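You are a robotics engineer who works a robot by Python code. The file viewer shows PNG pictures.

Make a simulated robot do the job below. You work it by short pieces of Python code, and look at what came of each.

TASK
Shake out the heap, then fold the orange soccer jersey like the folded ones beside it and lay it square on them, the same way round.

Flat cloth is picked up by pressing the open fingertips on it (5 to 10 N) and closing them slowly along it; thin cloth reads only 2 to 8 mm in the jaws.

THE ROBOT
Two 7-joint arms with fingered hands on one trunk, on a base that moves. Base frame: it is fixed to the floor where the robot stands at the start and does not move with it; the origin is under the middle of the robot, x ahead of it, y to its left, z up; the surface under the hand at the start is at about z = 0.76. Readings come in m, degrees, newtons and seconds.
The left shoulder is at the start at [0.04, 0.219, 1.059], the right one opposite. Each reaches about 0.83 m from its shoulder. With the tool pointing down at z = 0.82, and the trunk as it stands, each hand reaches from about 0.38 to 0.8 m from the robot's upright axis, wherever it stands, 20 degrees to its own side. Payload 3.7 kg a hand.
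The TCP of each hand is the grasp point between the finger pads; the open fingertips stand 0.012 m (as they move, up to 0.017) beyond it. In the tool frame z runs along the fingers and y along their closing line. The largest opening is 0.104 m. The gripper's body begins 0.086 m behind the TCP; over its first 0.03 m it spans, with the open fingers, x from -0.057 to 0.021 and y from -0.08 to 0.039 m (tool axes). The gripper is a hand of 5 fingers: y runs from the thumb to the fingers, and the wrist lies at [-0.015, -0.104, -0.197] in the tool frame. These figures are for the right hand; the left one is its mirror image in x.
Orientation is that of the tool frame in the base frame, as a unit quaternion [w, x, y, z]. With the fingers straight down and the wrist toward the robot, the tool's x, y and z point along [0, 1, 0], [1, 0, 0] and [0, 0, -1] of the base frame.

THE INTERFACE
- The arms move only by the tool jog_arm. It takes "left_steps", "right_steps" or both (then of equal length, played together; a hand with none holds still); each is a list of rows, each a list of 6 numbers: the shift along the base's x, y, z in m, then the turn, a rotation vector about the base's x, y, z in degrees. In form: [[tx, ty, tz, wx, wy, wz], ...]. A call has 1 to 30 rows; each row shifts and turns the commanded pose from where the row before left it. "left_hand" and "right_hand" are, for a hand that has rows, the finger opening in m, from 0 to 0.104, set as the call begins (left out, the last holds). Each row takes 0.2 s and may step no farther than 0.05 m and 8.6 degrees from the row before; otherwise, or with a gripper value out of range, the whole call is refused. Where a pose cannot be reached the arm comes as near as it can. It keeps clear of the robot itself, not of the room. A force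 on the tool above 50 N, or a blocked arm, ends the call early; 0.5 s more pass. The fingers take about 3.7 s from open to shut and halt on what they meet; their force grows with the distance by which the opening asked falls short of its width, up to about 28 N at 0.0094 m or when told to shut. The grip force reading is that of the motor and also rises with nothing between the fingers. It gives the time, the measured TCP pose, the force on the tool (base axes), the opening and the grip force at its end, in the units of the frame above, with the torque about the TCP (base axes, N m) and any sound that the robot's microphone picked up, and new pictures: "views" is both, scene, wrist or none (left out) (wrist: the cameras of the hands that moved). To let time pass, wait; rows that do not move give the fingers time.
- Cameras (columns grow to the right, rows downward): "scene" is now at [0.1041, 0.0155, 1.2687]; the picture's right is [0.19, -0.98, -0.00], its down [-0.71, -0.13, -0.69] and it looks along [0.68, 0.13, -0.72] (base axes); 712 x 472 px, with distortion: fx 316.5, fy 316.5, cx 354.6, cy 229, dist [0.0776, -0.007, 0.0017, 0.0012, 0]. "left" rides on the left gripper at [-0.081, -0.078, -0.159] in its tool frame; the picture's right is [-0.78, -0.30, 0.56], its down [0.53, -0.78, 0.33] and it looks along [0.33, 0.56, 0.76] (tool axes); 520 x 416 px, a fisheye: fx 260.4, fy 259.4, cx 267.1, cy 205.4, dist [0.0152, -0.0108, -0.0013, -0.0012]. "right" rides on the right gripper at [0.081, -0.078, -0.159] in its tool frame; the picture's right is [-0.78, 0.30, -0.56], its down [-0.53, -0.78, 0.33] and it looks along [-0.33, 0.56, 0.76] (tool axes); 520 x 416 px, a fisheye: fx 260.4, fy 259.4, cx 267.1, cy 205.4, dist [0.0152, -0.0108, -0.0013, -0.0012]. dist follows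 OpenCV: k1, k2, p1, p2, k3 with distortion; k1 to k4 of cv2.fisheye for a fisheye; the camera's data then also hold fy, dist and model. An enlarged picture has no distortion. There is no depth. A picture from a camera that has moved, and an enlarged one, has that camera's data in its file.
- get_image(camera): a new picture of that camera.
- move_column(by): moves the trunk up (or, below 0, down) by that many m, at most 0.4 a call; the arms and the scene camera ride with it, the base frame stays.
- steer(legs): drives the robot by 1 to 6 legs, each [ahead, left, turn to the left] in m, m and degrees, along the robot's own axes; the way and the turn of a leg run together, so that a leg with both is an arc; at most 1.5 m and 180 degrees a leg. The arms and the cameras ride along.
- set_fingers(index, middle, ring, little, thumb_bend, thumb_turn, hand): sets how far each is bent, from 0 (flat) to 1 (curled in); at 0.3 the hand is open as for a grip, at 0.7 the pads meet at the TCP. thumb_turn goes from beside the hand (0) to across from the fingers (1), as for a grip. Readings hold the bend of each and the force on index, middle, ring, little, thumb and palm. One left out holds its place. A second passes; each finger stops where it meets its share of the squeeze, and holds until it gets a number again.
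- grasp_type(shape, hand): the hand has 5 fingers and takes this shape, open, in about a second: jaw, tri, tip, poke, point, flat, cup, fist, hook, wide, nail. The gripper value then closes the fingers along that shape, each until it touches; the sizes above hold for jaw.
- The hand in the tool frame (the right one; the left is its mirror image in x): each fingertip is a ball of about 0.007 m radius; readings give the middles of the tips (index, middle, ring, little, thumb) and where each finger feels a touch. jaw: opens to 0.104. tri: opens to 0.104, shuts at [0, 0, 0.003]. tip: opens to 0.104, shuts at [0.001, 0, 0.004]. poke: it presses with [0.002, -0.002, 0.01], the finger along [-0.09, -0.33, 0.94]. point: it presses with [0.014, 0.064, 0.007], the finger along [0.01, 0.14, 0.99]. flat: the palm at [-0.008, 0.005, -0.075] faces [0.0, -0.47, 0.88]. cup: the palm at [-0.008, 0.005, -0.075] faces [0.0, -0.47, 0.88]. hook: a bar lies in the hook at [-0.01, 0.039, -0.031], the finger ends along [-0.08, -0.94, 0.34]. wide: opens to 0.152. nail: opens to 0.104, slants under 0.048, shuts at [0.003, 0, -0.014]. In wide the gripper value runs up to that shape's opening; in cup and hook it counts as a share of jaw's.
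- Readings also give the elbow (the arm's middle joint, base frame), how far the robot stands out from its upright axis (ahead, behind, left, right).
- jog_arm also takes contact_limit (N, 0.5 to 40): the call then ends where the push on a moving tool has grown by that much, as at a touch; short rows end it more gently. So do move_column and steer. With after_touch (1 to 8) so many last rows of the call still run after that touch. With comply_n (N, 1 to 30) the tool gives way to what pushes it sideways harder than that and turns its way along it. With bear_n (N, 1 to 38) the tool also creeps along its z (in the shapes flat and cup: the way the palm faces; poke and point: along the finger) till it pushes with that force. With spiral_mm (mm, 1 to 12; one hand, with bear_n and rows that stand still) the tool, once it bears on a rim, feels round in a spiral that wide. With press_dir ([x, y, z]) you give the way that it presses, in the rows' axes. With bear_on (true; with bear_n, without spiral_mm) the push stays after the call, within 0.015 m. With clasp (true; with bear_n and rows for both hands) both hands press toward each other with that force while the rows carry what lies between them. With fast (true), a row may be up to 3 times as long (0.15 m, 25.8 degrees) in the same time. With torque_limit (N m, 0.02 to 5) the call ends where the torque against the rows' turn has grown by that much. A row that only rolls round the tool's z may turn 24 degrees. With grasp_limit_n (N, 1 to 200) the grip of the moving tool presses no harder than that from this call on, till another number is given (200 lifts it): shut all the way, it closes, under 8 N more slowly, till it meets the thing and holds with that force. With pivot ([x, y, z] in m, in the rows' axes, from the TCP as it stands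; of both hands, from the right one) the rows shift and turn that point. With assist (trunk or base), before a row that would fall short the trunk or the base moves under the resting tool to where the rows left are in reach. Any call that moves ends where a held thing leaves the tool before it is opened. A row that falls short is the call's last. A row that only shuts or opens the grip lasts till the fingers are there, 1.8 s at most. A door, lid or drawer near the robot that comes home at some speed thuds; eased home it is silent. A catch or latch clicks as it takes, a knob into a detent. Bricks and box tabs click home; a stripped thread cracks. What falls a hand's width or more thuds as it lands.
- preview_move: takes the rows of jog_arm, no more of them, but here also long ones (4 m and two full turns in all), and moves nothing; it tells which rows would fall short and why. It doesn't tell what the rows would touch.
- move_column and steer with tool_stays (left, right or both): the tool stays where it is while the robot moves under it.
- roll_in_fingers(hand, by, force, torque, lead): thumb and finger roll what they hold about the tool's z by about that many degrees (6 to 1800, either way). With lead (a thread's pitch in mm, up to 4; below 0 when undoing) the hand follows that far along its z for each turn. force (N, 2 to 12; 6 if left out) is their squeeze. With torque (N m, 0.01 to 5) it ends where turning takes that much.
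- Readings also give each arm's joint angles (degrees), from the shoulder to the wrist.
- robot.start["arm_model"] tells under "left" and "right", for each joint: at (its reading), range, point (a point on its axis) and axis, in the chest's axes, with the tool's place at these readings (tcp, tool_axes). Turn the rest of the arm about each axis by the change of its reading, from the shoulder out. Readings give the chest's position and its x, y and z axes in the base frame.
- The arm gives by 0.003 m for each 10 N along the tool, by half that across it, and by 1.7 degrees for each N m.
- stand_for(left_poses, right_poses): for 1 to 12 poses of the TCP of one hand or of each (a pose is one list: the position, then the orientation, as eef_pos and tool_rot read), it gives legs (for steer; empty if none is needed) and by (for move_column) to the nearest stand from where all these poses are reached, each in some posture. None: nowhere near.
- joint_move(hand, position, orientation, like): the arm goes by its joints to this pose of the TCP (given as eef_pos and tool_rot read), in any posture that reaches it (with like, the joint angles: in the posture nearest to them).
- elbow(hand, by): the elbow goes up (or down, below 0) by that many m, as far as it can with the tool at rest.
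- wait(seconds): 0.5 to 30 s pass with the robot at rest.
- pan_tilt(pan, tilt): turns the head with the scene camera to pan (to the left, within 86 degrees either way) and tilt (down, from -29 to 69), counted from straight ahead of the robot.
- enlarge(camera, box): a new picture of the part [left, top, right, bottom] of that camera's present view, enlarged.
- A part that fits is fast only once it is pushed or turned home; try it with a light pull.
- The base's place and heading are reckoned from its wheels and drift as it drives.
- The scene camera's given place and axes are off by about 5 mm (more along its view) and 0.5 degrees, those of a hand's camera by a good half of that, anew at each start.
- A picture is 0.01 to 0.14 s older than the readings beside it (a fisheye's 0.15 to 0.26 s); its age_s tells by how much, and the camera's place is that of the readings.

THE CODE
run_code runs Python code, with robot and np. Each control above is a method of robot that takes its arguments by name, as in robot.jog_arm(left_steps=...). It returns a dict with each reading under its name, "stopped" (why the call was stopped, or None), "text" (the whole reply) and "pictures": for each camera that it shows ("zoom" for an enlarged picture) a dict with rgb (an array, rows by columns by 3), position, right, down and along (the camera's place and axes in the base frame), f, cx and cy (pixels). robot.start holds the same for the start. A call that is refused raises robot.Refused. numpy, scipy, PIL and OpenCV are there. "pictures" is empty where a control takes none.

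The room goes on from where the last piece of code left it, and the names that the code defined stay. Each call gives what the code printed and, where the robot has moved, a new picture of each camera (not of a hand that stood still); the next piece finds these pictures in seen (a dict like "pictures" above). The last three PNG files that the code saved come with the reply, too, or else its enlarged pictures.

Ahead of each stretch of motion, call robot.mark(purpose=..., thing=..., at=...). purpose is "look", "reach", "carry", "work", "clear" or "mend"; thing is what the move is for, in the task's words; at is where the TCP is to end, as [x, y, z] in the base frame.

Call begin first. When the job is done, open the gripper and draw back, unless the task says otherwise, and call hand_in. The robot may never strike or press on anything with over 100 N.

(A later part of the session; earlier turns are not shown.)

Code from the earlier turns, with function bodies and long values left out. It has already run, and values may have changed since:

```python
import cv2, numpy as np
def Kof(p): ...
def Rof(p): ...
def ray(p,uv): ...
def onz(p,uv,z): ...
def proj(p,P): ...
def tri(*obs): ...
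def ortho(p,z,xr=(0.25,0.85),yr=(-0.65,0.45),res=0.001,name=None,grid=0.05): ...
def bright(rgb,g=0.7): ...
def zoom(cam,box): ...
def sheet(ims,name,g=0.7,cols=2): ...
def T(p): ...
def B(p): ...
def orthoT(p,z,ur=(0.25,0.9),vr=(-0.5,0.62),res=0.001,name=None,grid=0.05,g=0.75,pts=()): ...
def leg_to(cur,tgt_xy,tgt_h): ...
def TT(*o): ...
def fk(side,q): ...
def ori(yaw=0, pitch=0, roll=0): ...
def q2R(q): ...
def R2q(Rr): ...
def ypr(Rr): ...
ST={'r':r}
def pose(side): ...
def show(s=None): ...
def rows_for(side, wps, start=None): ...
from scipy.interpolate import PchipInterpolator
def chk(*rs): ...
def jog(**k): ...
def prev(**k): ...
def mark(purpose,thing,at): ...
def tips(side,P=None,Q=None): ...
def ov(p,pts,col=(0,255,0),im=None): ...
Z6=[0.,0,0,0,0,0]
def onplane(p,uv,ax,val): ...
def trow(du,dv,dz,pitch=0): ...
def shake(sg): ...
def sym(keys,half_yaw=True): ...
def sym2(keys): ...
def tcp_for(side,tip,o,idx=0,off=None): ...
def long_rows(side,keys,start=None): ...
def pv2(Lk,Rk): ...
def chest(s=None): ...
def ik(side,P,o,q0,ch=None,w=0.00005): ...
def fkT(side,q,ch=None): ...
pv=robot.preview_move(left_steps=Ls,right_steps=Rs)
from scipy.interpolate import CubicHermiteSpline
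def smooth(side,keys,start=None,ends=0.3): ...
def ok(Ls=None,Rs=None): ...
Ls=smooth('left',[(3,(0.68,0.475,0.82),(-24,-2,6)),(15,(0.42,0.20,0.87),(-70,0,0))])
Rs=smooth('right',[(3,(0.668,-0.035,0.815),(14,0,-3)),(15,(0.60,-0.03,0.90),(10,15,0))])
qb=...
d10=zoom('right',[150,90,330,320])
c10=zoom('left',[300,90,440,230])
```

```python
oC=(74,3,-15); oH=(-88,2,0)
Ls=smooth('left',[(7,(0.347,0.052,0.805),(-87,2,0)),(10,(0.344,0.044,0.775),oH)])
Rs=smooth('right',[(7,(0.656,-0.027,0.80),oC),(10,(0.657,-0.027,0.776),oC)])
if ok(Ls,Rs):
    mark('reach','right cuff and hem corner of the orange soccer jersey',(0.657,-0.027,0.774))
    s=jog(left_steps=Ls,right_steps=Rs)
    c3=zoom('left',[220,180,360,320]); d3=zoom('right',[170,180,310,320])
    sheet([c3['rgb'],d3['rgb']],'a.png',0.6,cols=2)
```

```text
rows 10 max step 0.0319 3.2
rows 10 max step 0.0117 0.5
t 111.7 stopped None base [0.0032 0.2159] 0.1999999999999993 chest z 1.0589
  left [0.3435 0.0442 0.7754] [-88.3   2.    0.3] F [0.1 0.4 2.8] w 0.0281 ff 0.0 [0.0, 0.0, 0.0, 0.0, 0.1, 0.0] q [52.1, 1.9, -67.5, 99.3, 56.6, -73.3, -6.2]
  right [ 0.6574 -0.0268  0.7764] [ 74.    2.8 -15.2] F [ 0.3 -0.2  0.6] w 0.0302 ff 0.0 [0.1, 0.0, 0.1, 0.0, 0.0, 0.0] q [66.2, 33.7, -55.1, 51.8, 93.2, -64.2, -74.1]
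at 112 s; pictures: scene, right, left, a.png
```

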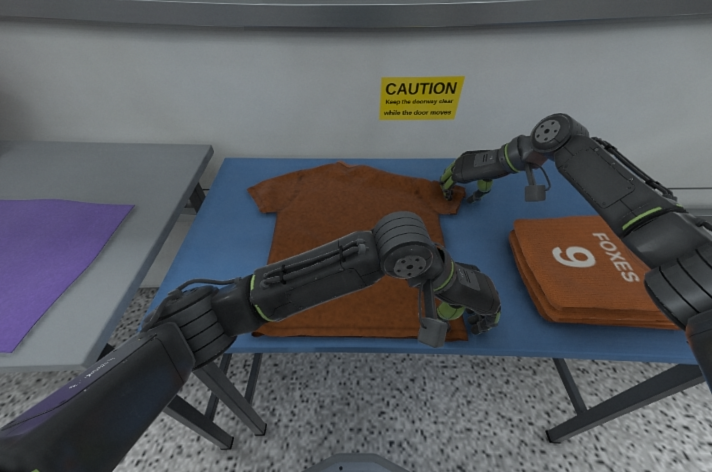

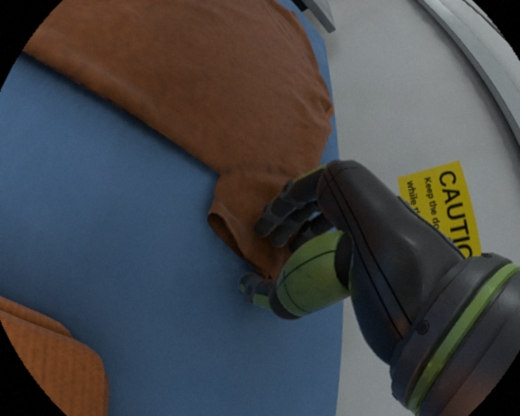

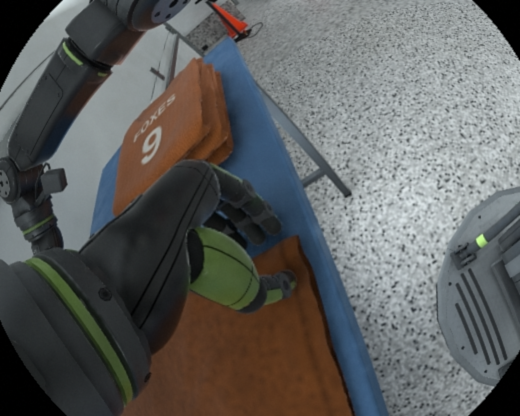

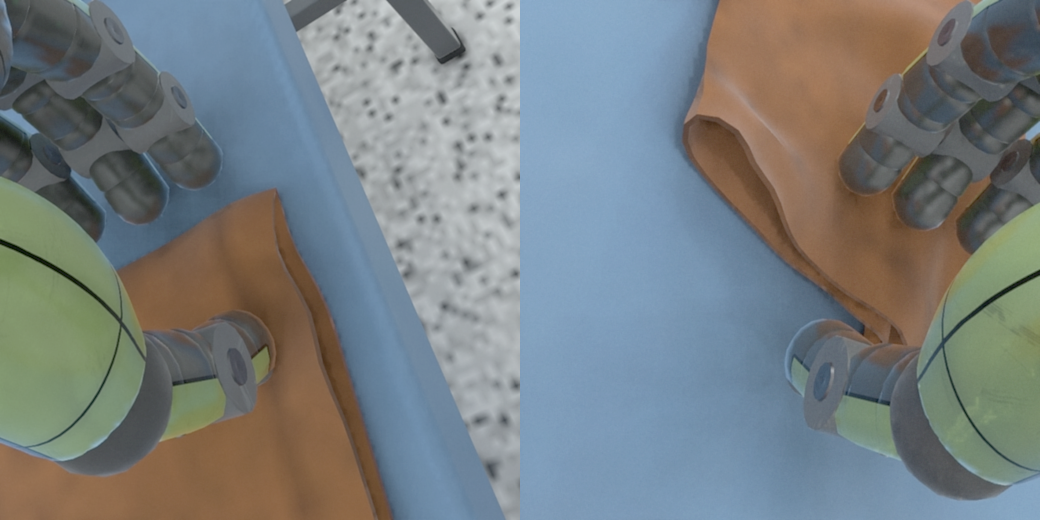

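```python
Ls=smooth('left',[(2,(0.344,0.044,0.7735),(-88,-1,0))])+[Z6]
Rs=smooth('right',[(2,(0.657,-0.027,0.774),oC)])+[Z6]
s=jog(left_steps=Ls,right_steps=Rs,bear_n=7)
s=jog(left_steps=[Z6]*6,right_steps=[Z6]*6,bear_n=7,left_hand=0,right_hand=0)
print(s['left_fingertips'],s['right_fingertips'])
c3=zoom('left',[220,180,360,320]); d3=zoom('right',[170,180,310,320])
sheet([c3['rgb'],d3['rgb']],'a.png',0.6,cols=2)
S11=robot.get_image(camera='scene')['pictures']['scene']
orthoT(S11,0.765,ur=(0.25,0.88),vr=(-0.15,0.6),name='o1.png');
```

```text
t 112.8 stopped None base [0.0031 0.2159] 0.1999999999999993 chest z 1.0592
  left [0.3432 0.0443 0.7734] [-88.2  -0.7  -0.2] F [-0.1 -0.3  5.8] w 0.0293 ff 0.0 [1.0, 0.0, 0.1, 0.0, 0.0, 0.0] q [53.4, 0.4, -68.1, 97.0, 57.3, -75.4, -5.9]
  right [ 0.6584 -0.0273  0.7732] [ 73.9   3.  -15.2] F [-2.1  0.   8. ] w 0.0312 ff 0.1 [0.0, 0.0, 0.0, 0.0, 7.0, 0.0] q [66.1, 32.9, -54.8, 50.0, 93.4, -64.1, -75.2]
t 115.9 stopped None base [0.0032 0.2159] 0.1999999999999993 chest z 1.059
  left [0.3436 0.0445 0.7733] [-88.4  -0.8  -0.1] F [1.2 1.2 5.9] w 0.0 ff 28.1 [0.0, 0.0, 0.1, 0.0, 0.0, 0.0] q [53.5, 0.3, -68.2, 97.1, 57.2, -75.5, -5.8]
  right [ 0.6597 -0.027   0.7737] [ 73.8   3.5 -15.3] F [1.7 0.3 7.6] w 0.0 ff 27.6 [0.1, 0.0, 0.1, 0.0, 0.0, 0.0] q [66.0, 33.0, -54.5, 50.1, 93.7, -63.9, -75.6]
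[[-0.0066, 0.0035, 0.0036], [0.013, -0.0003, 0.0019], [0.0283, -0.0001, 0.0014], [0.0424, 0.0022, -0.0114], [0.0003, -0.0088, 0.0027]] [[0.0071, 0.0036, 0.0047], [-0.0104, -0.0024, 0.0013], [-0.0272, -0.0009, -0.0004], [-0.0426, 0.0018, -0.0126], [0.0006, 0.0013, 0.0018]]
at 117 s; pictures: scene, right, left, a.png, o1.png
```

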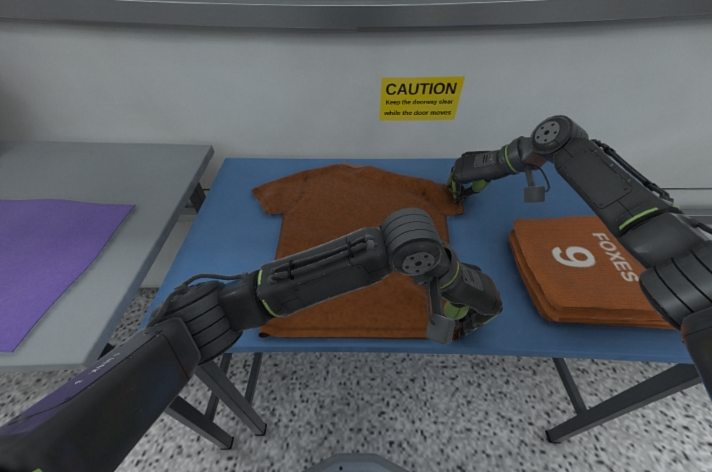

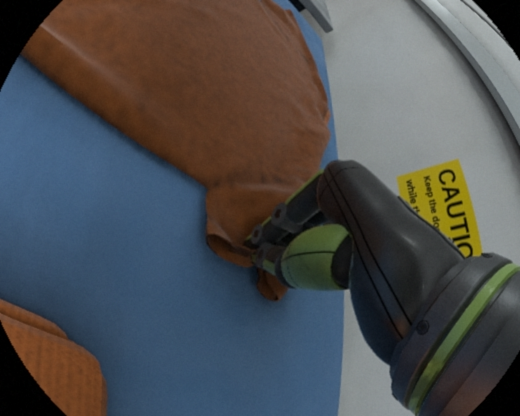

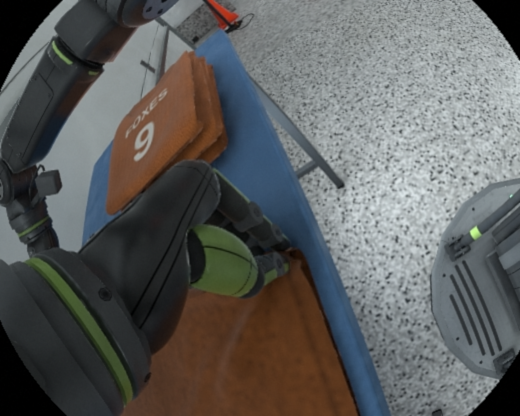

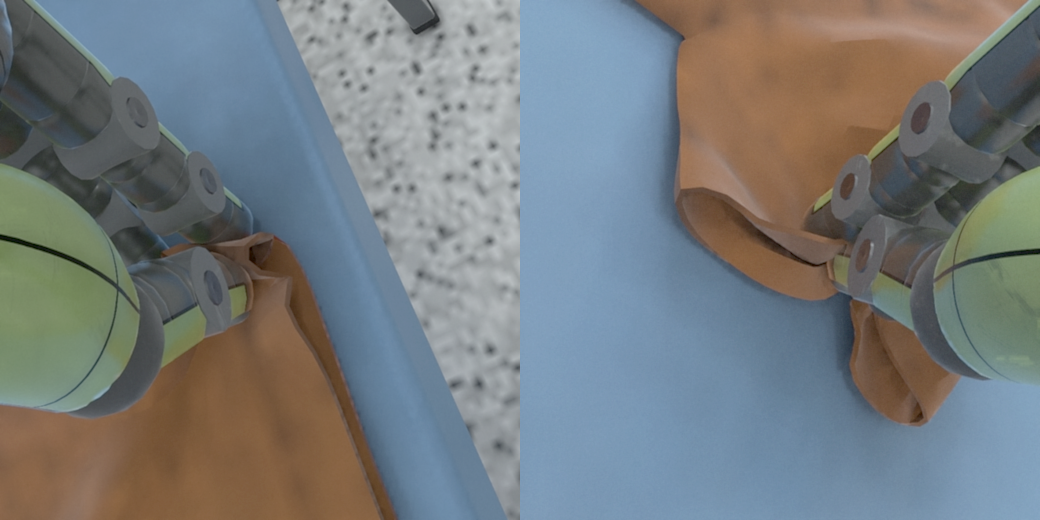

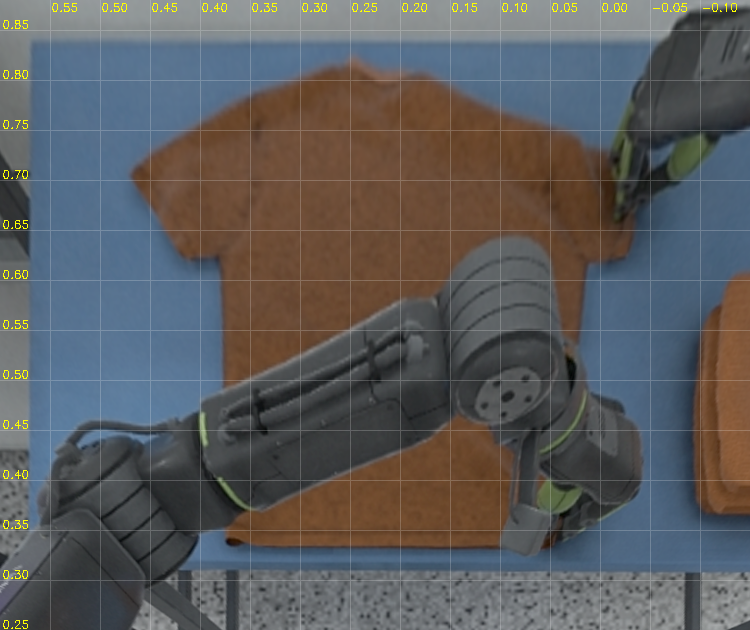

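```python
Ls=smooth('left',[(4,(0.344,0.062,0.797),(-88,0,0)),(12,(0.344,0.145,0.875),(-88,0,0))])
Rs=smooth('right',[(4,(0.659,0.01,0.822),(76,3,-15)),(12,(0.655,0.175,0.972),(85,0,-15))])
if ok(Ls,Rs):
    mark('work','fold the right side of the orange soccer jersey',(0.655,0.175,0.972))
    s=jog(left_steps=Ls,right_steps=Rs)
    a12=zoom('scene',[290,70,470,230]); d12=zoom('right',[60,60,360,360])
    sheet([a12['rgb'],d12['rgb']],'a.png',0.6,cols=2)
```

```text
rows 12 max step 0.0168 0.3
rows 12 max step 0.0328 1.4
t 120.3 stopped None base [0.0032 0.2159] 0.1999999999999993 chest z 1.0577
  left [0.3444 0.1454 0.8718] [-87.8  -0.3  -0.2] F [ 0.1 -0.3 -0.4] w 0.0 ff 27.8 [0.0, 0.0, 0.1, 0.0, 0.0, 0.0] q [60.0, 13.4, -55.6, 114.8, 71.5, -87.5, -1.3]
  right [0.6537 0.1751 0.9667] [ 85.    0.  -14.5] F [ 0.3 -0.1 -0.4] w 0.0 ff 12.6 [0.0, 0.0, 0.0, 0.0, 0.0, 0.0] q [89.6, 11.0, -59.1, 44.9, 89.7, -78.6, -58.3]
at 121 s; pictures: scene, right, left, a.png
```

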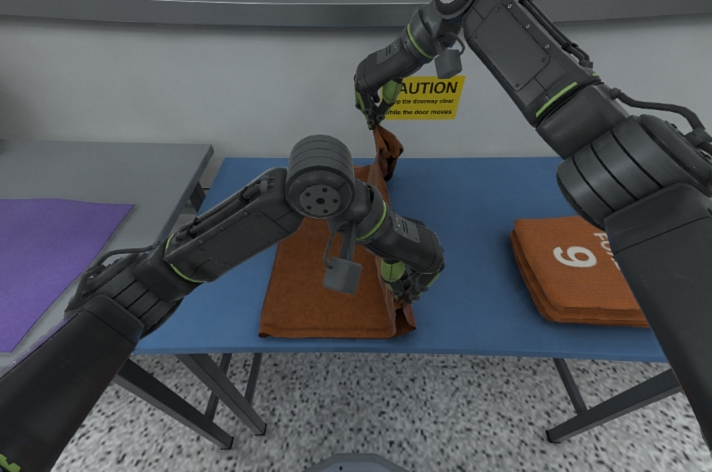

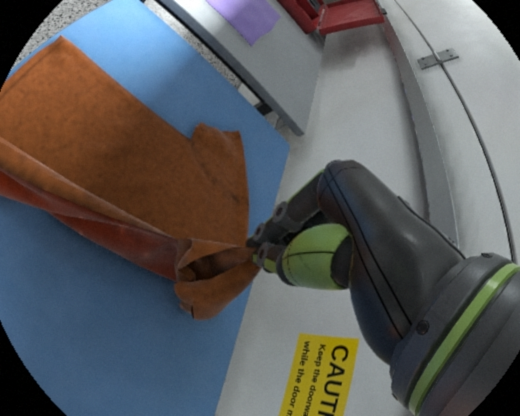

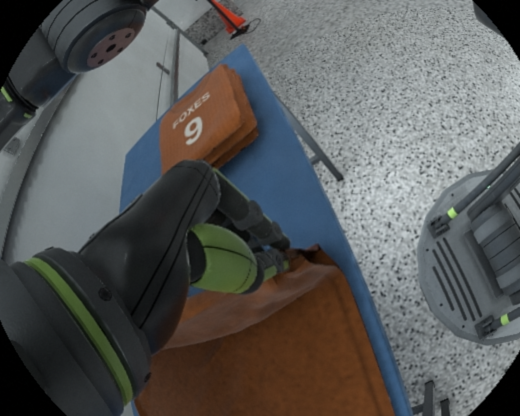

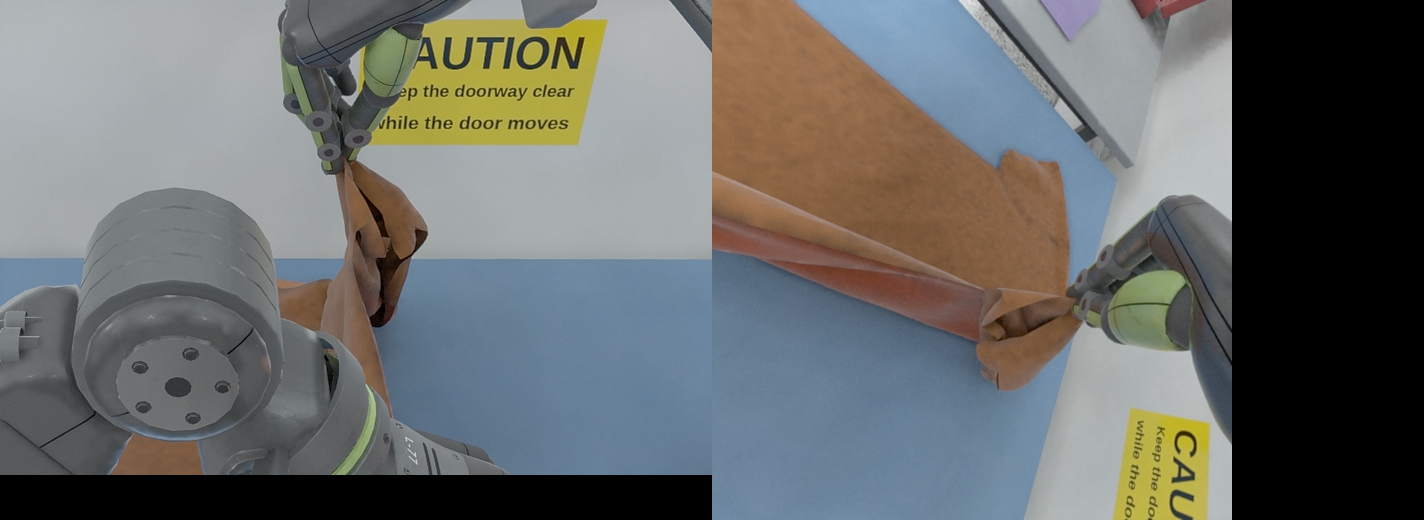

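```python
a12=zoom('scene',[345,115,435,195]); d12=zoom('right',[150,190,290,330]); c12=zoom('left',[60,300,260,415])
sheet([a12['rgb'],d12['rgb'],c12['rgb']],'a.png',0.5,cols=2)
orthoT(seen['right'],0.765,ur=(0.28,0.88),vr=(-0.05,0.55),name='o1.png');
print(ST['r']['right_fingertips'])
```

```text
[[0.006, 0.0062, 0.0057], [-0.0107, -0.0023, 0.002], [-0.0272, -0.0009, -0.0004], [-0.0426, 0.0018, -0.0126], [-0.0009, 0.0013, 0.0022]]
at 121 s; pictures: a.png, o1.png
```

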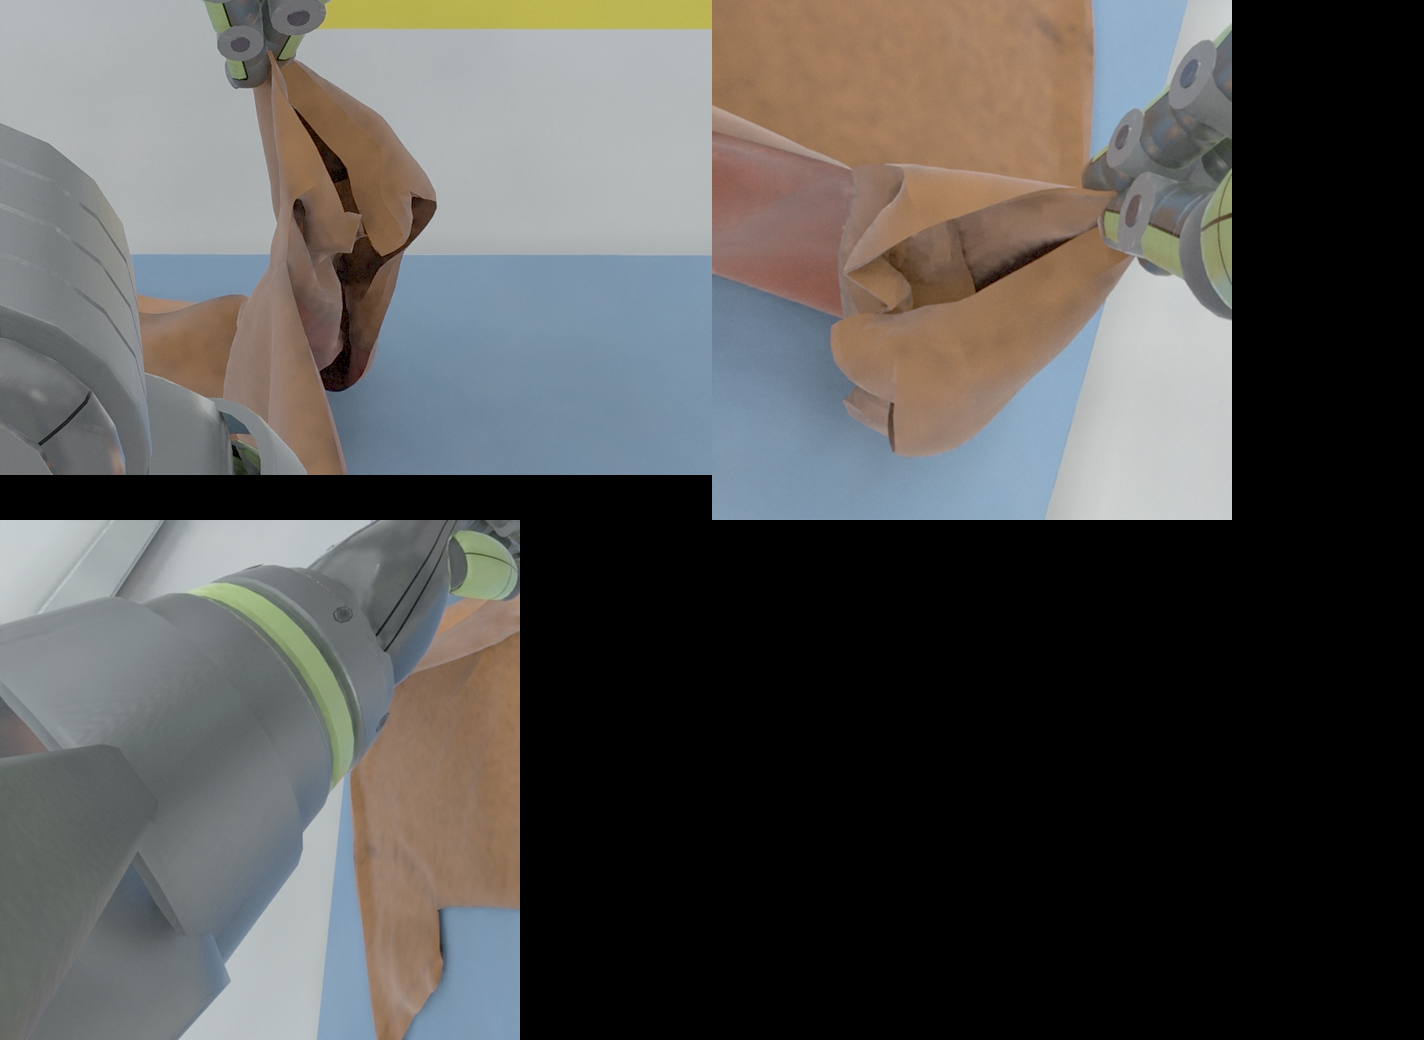

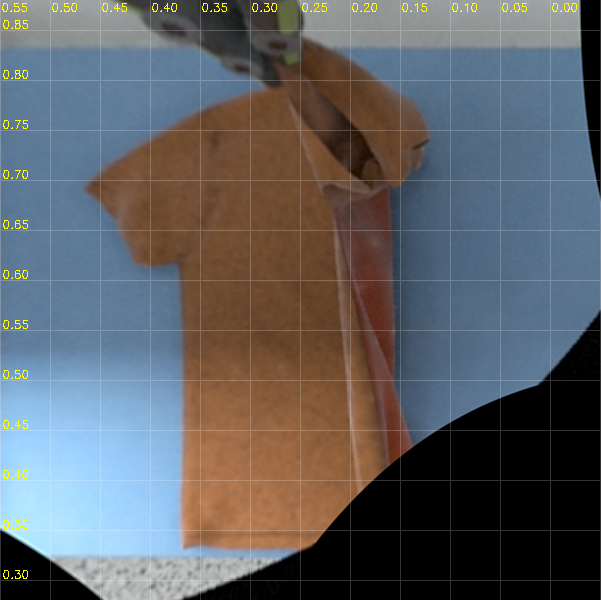

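```python
Ls=smooth('left',[(8,(0.344,0.215,0.84),(-88,0,0))])
Rs=smooth('right',[(4,(0.655,0.26,0.935),(82,0,-18)),(8,(0.652,0.345,0.845),(75,0,-24))])
if ok(Ls,Rs):
    mark('mend','tucked right shoulder of the orange soccer jersey',(0.652,0.345,0.845))
    s=jog(left_steps=Ls,right_steps=Rs)
    d12=zoom('right',[100,120,360,400])
    sheet([d12['rgb']],'a.png',0.55,cols=1)
```

```text
rows 8 max step 0.0114 0.1
rows 8 max step 0.0353 2.6
t 123.6 stopped None base [0.0032 0.2159] 0.1999999999999993 chest z 1.0591
  left [0.3439 0.2152 0.8402] [-87.8   0.2  -0.1] F [ 0.  -0.1  0. ] w 0.0 ff 28.3 [0.0, 0.1, 0.0, 0.1, 0.0, 0.0] q [52.5, 26.7, -52.0, 121.9, 74.3, -84.5, -8.7]
  right [0.6521 0.3448 0.8442] [ 75.3  -0.1 -24.1] F [ 0.4 -0.3 -0.3] w 0.0 ff 12.7 [0.0, 0.1, 0.0, 0.1, 0.0, 0.1] q [84.8, -5.5, -84.5, 44.8, 78.8, -47.3, -32.1]
at 124 s; pictures: scene, right, left, a.png
```

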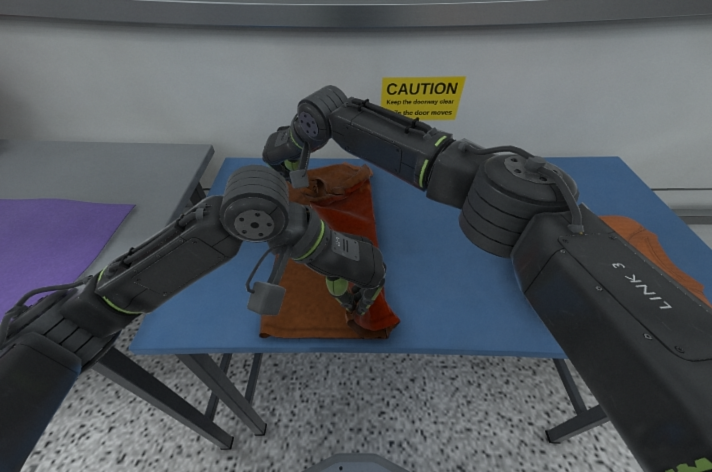

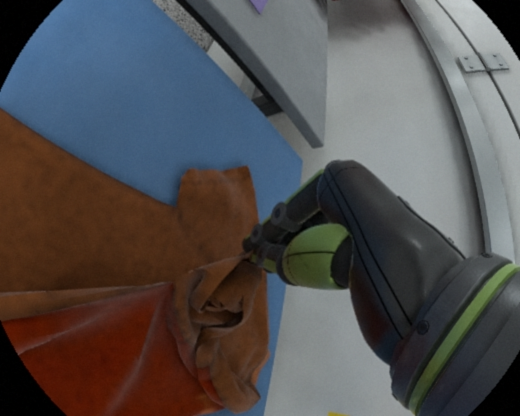

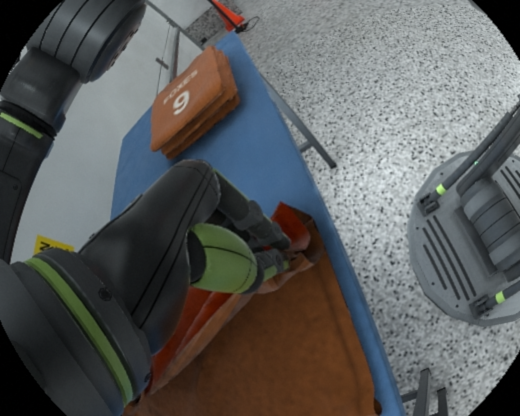

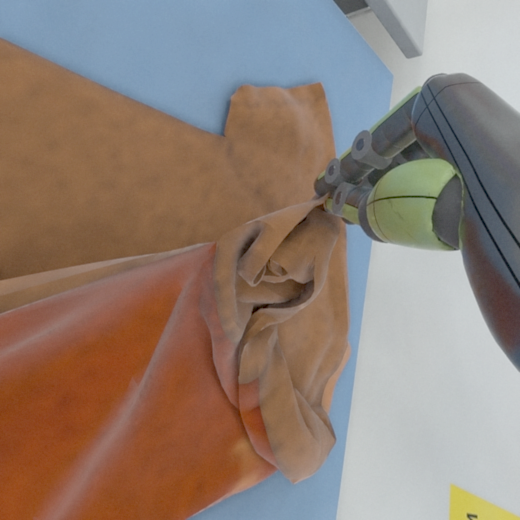

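```python
Ls=smooth('left',[(7,(0.344,0.15,0.872),(-88,0,0)),(14,(0.344,0.075,0.807),(-88,0,0))])
Rs=smooth('right',[(4,(0.655,0.26,0.935),(80,0,-18)),(7,(0.655,0.175,0.96),(80,0,-14)),(14,(0.645,0.055,0.868),(70,0,-10))])
if ok(Ls,Rs):
    mark('mend','tucked right shoulder of the orange soccer jersey',(0.645,0.055,0.868))
    s=jog(left_steps=Ls,right_steps=Rs)
    a12=zoom('scene',[360,130,490,230]); d12=zoom('right',[130,120,340,330])
    sheet([a12['rgb'],d12['rgb']],'a.png',0.55,cols=2)
```

```text
rows 14 max step 0.0173 0.1
rows 14 max step 0.0353 2.2
t 127.8 stopped None base [0.0032 0.2159] 0.1999999999999993 chest z 1.0582
  left [0.3448 0.0747 0.8064] [-87.8   0.2   0. ] F [ 0.2 -0.2 -0.2] w 0.0 ff 28.6 [0.0, 0.0, 0.0, 0.0, 0.1, 0.1] q [55.4, 5.0, -64.7, 104.6, 60.6, -78.9, -3.5]
  right [0.6455 0.0544 0.869 ] [69.8 -0.2 -9.9] F [ 0.1 -0.4  0.3] w 0.0 ff 12.6 [0.0, 0.0, 0.0, 0.0, 0.1, 0.0] q [82.6, 31.3, -72.3, 60.4, 96.9, -65.9, -48.7]
at 128 s; pictures: scene, right, left, a.png
```

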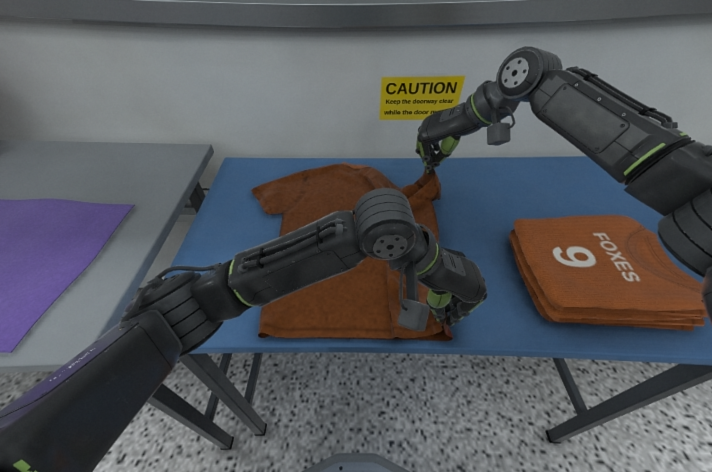

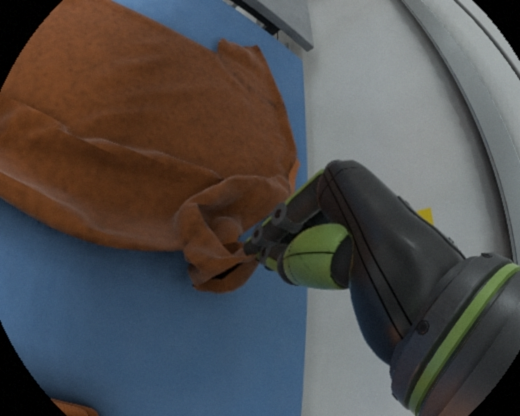

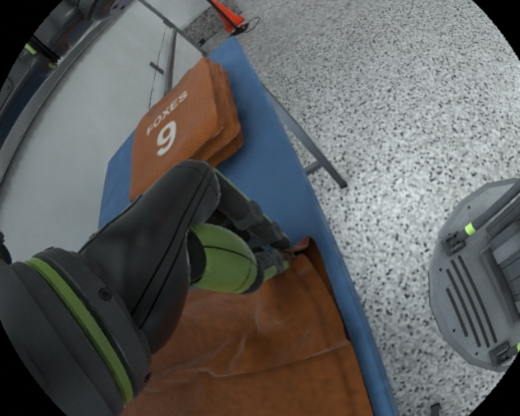

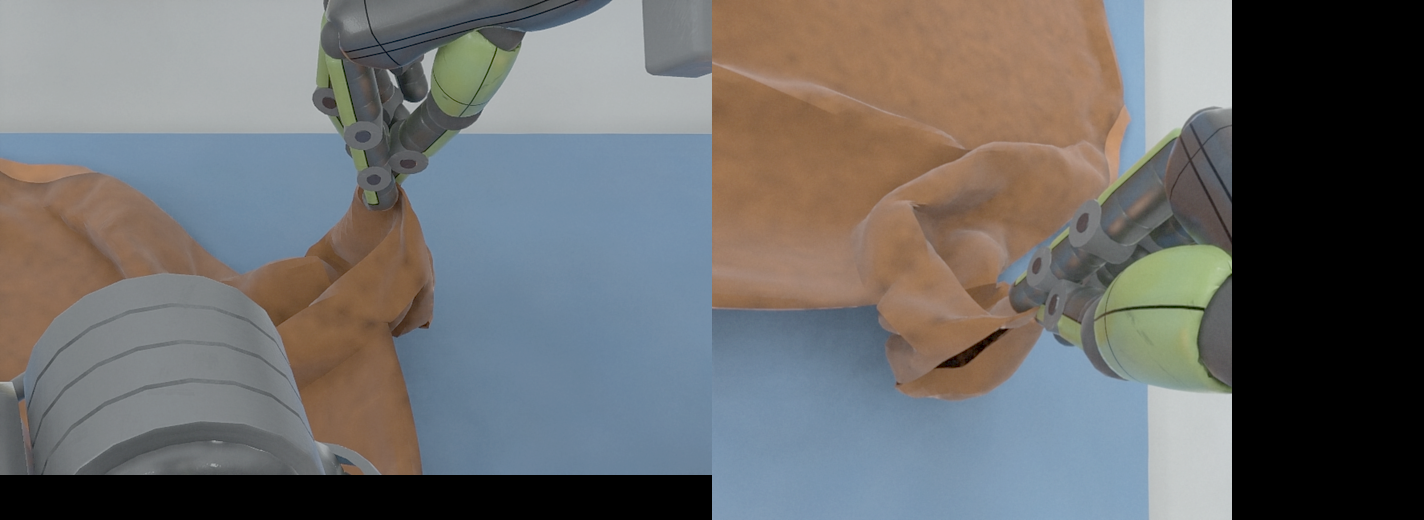

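```python
a12=zoom('scene',[400,160,460,215]); d12=zoom('right',[165,205,275,305])
sheet([a12['rgb'],d12['rgb']],'a.png',0.5,cols=2)
```

```text
at 132 s; pictures: a.png
```

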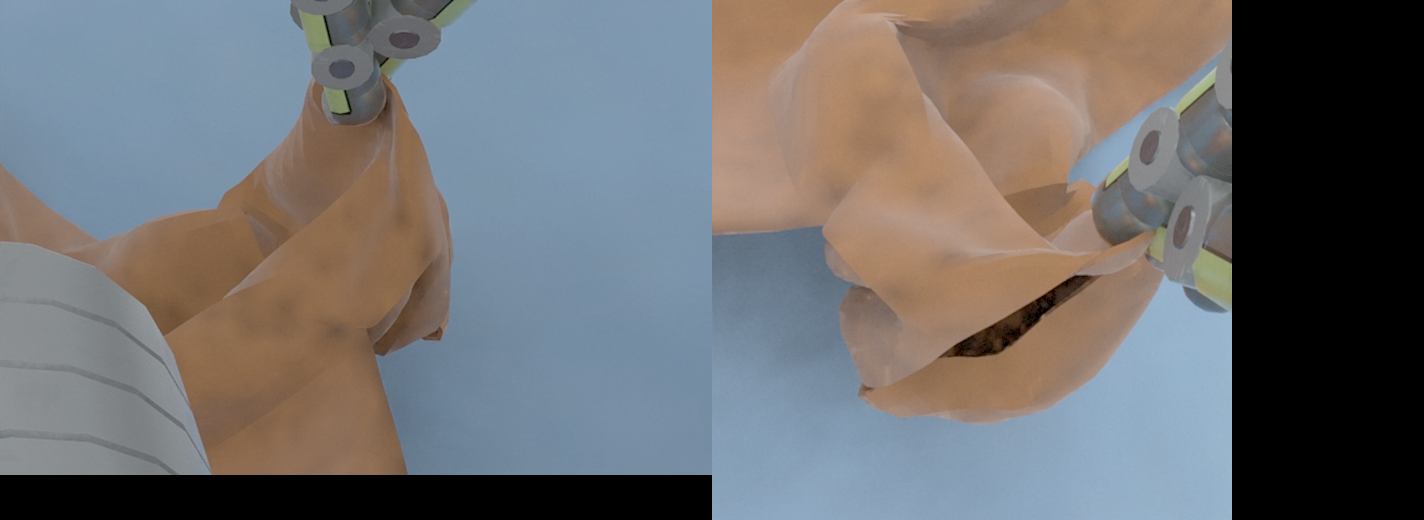

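```python
print('apex',TT((a12,(438,338)),(d12,(150,394))))
print('other',TT((a12,(381,353)),(d12,(140,345))))
print('bottom corner',TT((a12,(432,258)),(d12,(165,385))))
print('pinch',TT((a12,(386,76)),(d12,(440,232))))
S12=robot.get_image(camera='scene')['pictures']['scene']
orthoT(seen['right'],0.765,ur=(0.28,0.88),vr=(-0.1,0.55),name='o1.png');
```

```text
apex (array([0.6281, 0.0294, 0.8004]), [0.0038, 0.0038])
other (array([0.63  , 0.0405, 0.7918]), [0.0057, 0.0057])
bottom corner (array([0.6188, 0.034 , 0.8306]), [0.0089, 0.0089])
pinch (array([0.6407, 0.0546, 0.8712]), [0.0034, 0.0034])
at 136 s; pictures: o1.png
```

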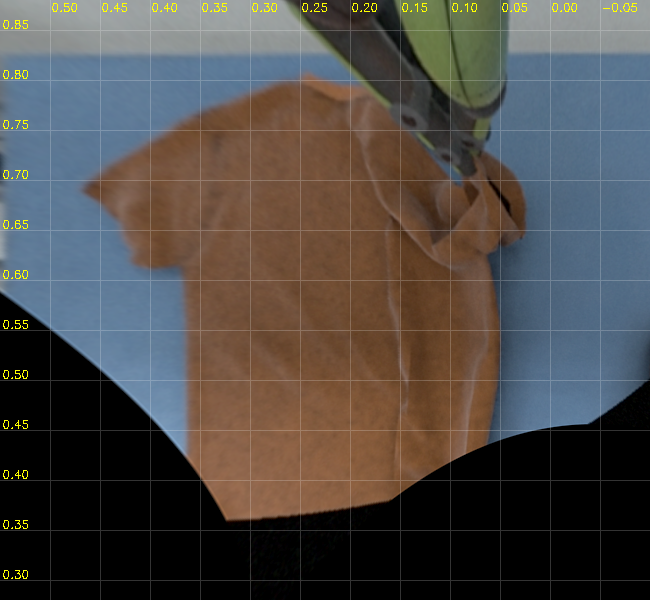

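```python
Ls=smooth('left',[(6,(0.344,0.04,0.778),(-88,0,0)),(14,(0.344,0.038,0.777),(-88,0,0))])
Rs=smooth('right',[(5,(0.664,-0.018,0.845),(62,0,-8)),(8,(0.655,-0.02,0.82),(58,0,-6)),(14,(0.603,-0.008,0.788),(50,0,0))])
if ok(Ls,Rs):
    mark('mend','tucked right shoulder of the orange soccer jersey',(0.603,-0.008,0.788))
    s=jog(left_steps=Ls,right_steps=Rs)
    a12=zoom('scene',[380,150,500,250]); d12=zoom('right',[130,120,340,330])
    sheet([a12['rgb'],d12['rgb']],'a.png',0.55,cols=2)
```

```text
rows 14 max step 0.01 0.1
rows 14 max step 0.0203 1.9
t 139.3 stopped None base [0.0032 0.2159] 0.1999999999999993 chest z 1.0596
  left [0.343  0.0381 0.7782] [-88.2  -0.3  -0.1] F [0.2 0.4 0.4] w 0.0 ff 28.1 [0.0, 0.0, 0.1, 0.0, 0.1, 0.0] q [54.0, -0.3, -68.3, 97.0, 57.1, -75.2, -5.1]
  right [ 0.6024 -0.0075  0.7881] [50.  -0.2 -0.1] F [ 0.4 -0.2  0. ] w 0.0 ff 12.9 [0.1, 0.1, 0.1, 0.0, 0.0, 0.1] q [72.4, 44.1, -73.6, 72.6, 93.1, -56.5, -28.3]
at 139 s; pictures: scene, right, left, a.png
```

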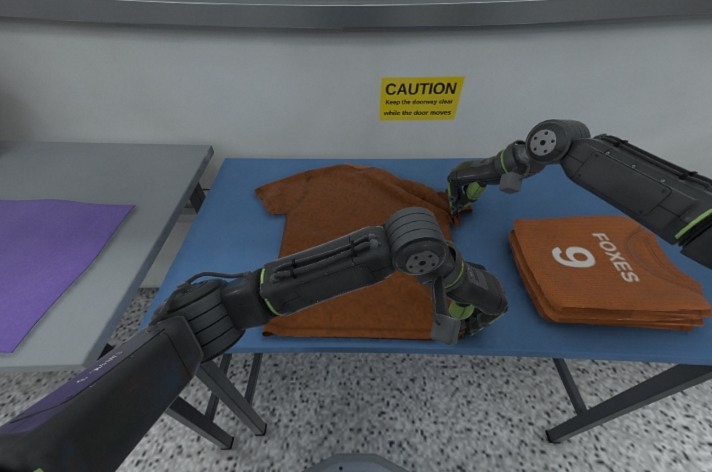

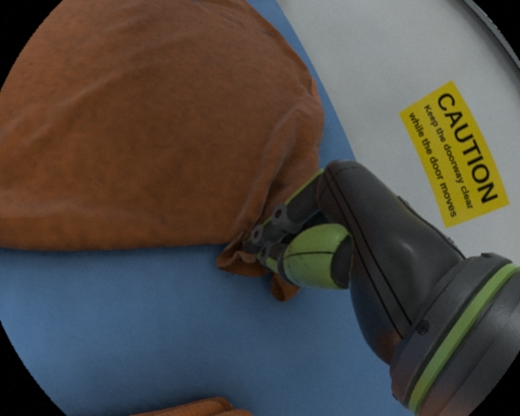

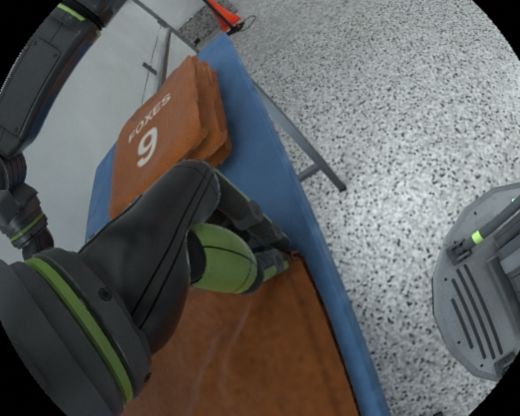

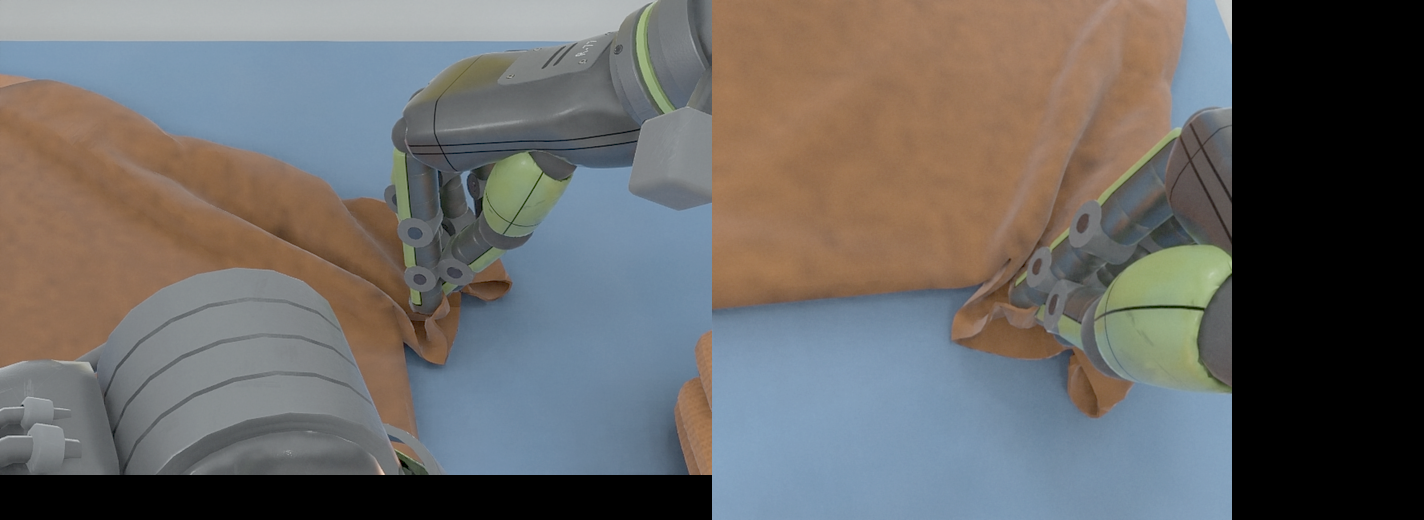

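```python
Ls=smooth('left',[(4,(0.343,0.04,0.78),None),(7,(0.345,0.05,0.82),(-88,0,0)),(20,(0.62,0.44,0.85),(-25,-2,6))])
Rs=smooth('right',[(4,(0.6024,-0.0075,0.79),None),(8,(0.60,-0.015,0.835),(48,0,0)),(20,(0.605,-0.04,0.86),(35,0,-4))])
if ok(Ls,Rs):
    mark('mend','tucked right shoulder of the orange soccer jersey',(0.605,-0.04,0.86))
    s=jog(left_steps=Ls,right_steps=Rs,left_hand=0.036,right_hand=0.036)
    S13=robot.get_image(camera='scene')['pictures']['scene']
    a13=zoom('scene',[330,150,490,250]); d13=zoom('right',[110,60,340,320])
    sheet([a13['rgb'],d13['rgb']],'a.png',0.55,cols=2)
    orthoT(S13,0.765,ur=(0.25,0.88),vr=(-0.15,0.6),name='o1.png');
```

```text
rows 20 max step 0.0488 6.6
rows 20 max step 0.0152 1.4
t 145.2 stopped None base [0.0032 0.2159] 0.1999999999999993 chest z 1.0589
  left [0.6205 0.4402 0.8488] [-25.   -1.9   6.3] F [-0.1 -0.3 -0.2] w 0.0372 ff 0.1 [0.0, 0.0, 0.1, 0.0, 0.0, 0.1] q [62.1, 34.9, -44.3, 82.3, 52.1, -78.5, 4.0]
  right [ 0.6047 -0.0395  0.8599] [35.1 -0.2 -4. ] F [ 0.1 -0.5  0.1] w 0.0358 ff 0.0 [0.1, 0.0, 0.0, 0.0, 0.1, 0.0] q [80.8, 50.4, -75.6, 82.7, 82.1, -59.3, -4.9]
at 145 s; pictures: scene, right, left, a.png, o1.png
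```

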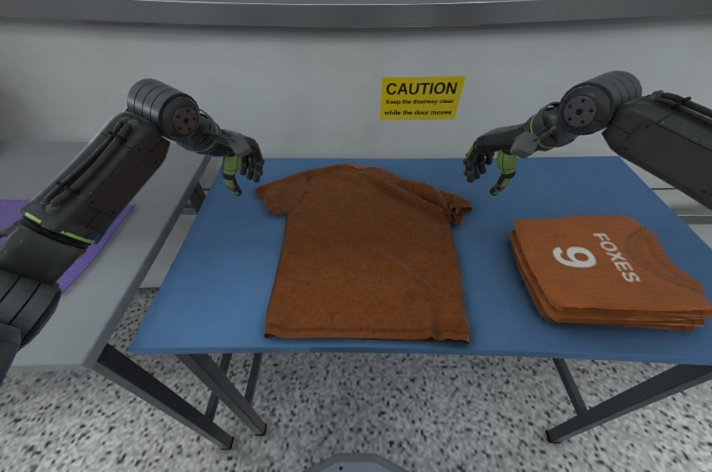

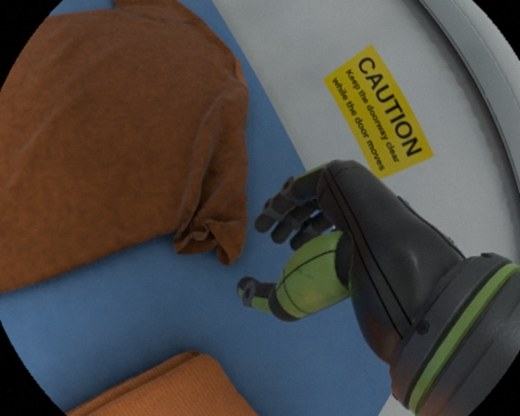

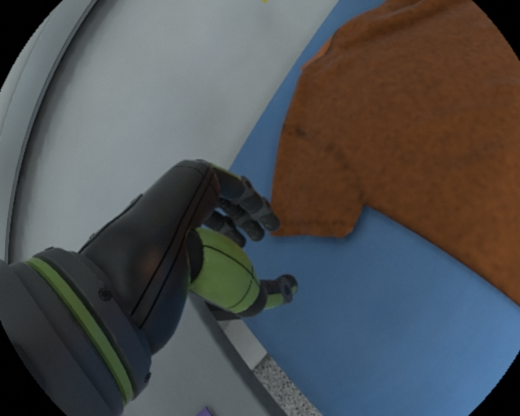

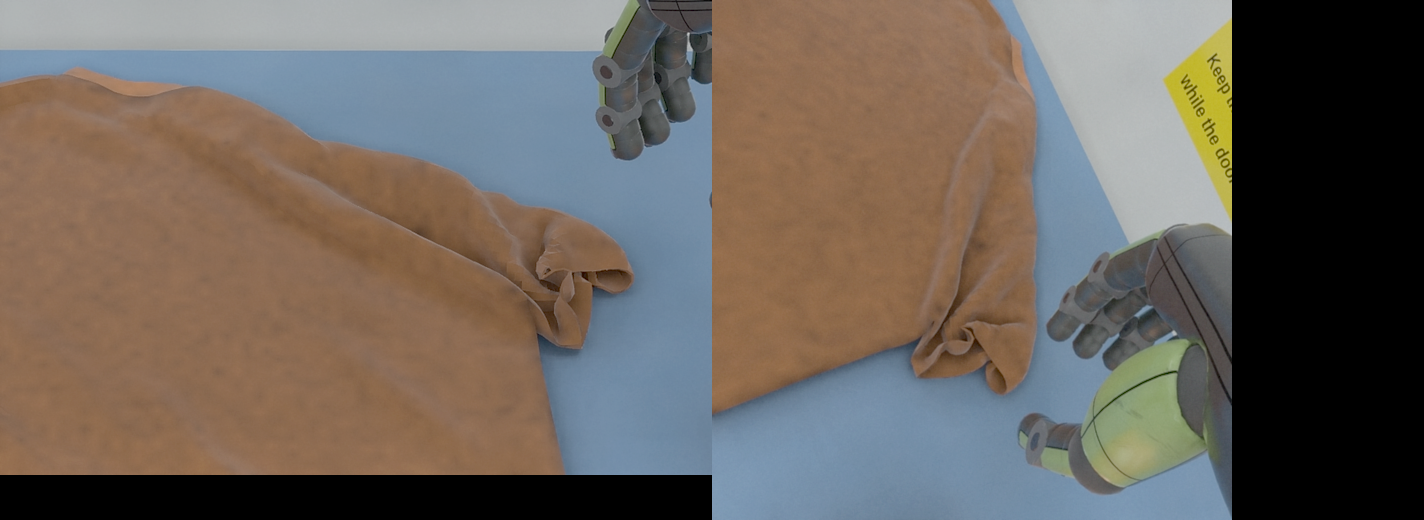

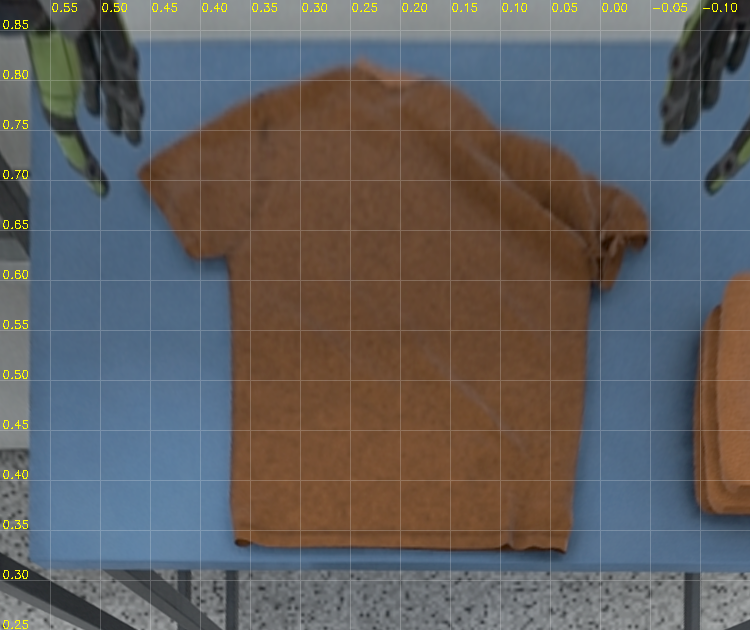

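```python
d13=zoom('right',[165,195,265,285]); a13=zoom('scene',[425,180,485,235]); e13=zoom('scene',[410,305,485,355])
orthoT(d13,0.772,ur=(0.56,0.73),vr=(-0.09,0.08),res=0.00033,name='o1.png',g=0.55,grid=0.02);
sheet([a13['rgb'],e13['rgb']],'a.png',0.55,cols=2)
```

```text
at 145 s; pictures: o1.png, a.png
```

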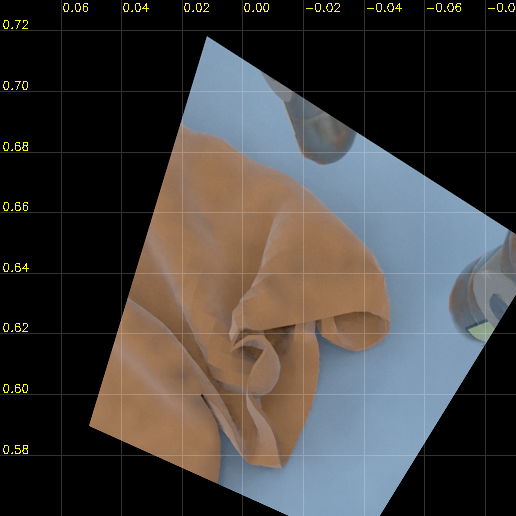

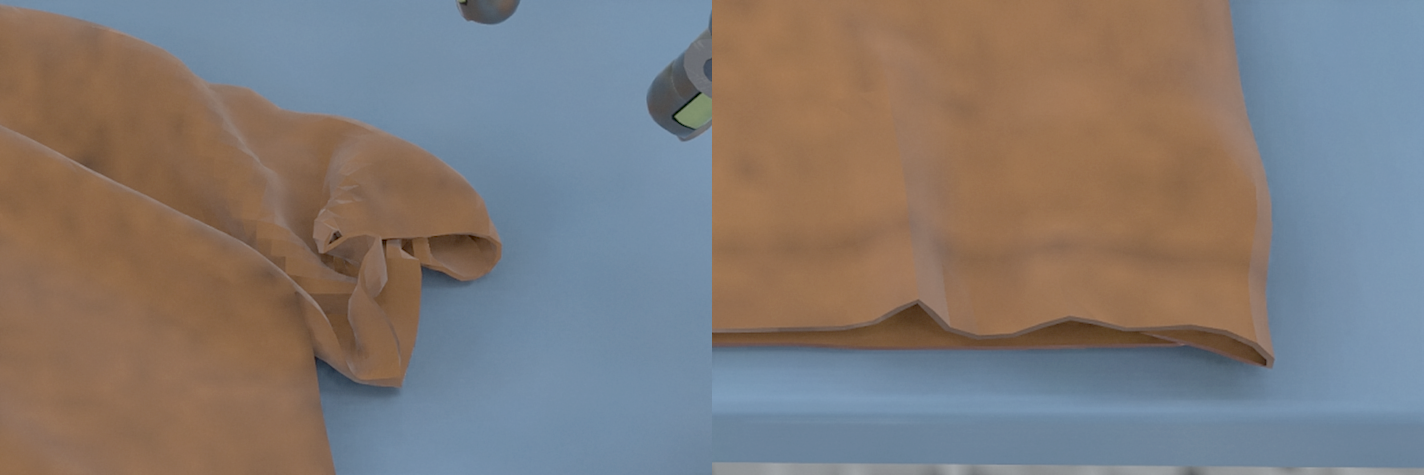

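```python
oC=(62,3,-3); oH=(-88,-1,0)
Ls=smooth('left',[(8,(0.44,0.20,0.86),(-65,-1,2)),(14,(0.346,0.052,0.805),(-87,-1,0)),(17,(0.343,0.046,0.776),oH)])
Rs=smooth('right',[(11,(0.628,-0.035,0.815),(60,3,-3)),(17,(0.630,-0.034,0.776),oC)])
if ok(Ls,Rs):
    mark('reach','right sleeve tip and hem corner of the orange soccer jersey',(0.630,-0.034,0.774))
    s=jog(left_steps=Ls,right_steps=Rs)
    c3=zoom('left',[220,180,360,320]); d3=zoom('right',[170,180,310,320])
    sheet([c3['rgb'],d3['rgb']],'a.png',0.6,cols=2)
```

```text
rows 17 max step 0.0429 5.8
rows 17 max step 0.0075 3.0
t 149.7 stopped None base [0.0032 0.2159] 0.1999999999999993 chest z 1.0587
  left [0.3431 0.0459 0.7766] [-88.1  -1.   -0.4] F [-0.2  0.2  0. ] w 0.0372 ff 0.0 [0.1, 0.1, 0.0, 0.1, 0.0, 0.0] q [53.4, 0.4, -67.5, 97.9, 57.3, -76.6, -5.4]
  right [ 0.6296 -0.0345  0.775 ] [61.6  3.3 -2.8] F [ 0.5 -0.2  0.4] w 0.0358 ff 0.1 [0.0, 0.1, 0.1, 0.0, 0.0, 0.0] q [71.0, 39.3, -69.1, 55.5, 104.4, -61.1, -57.5]
at 150 s; pictures: scene, right, left, a.png
```

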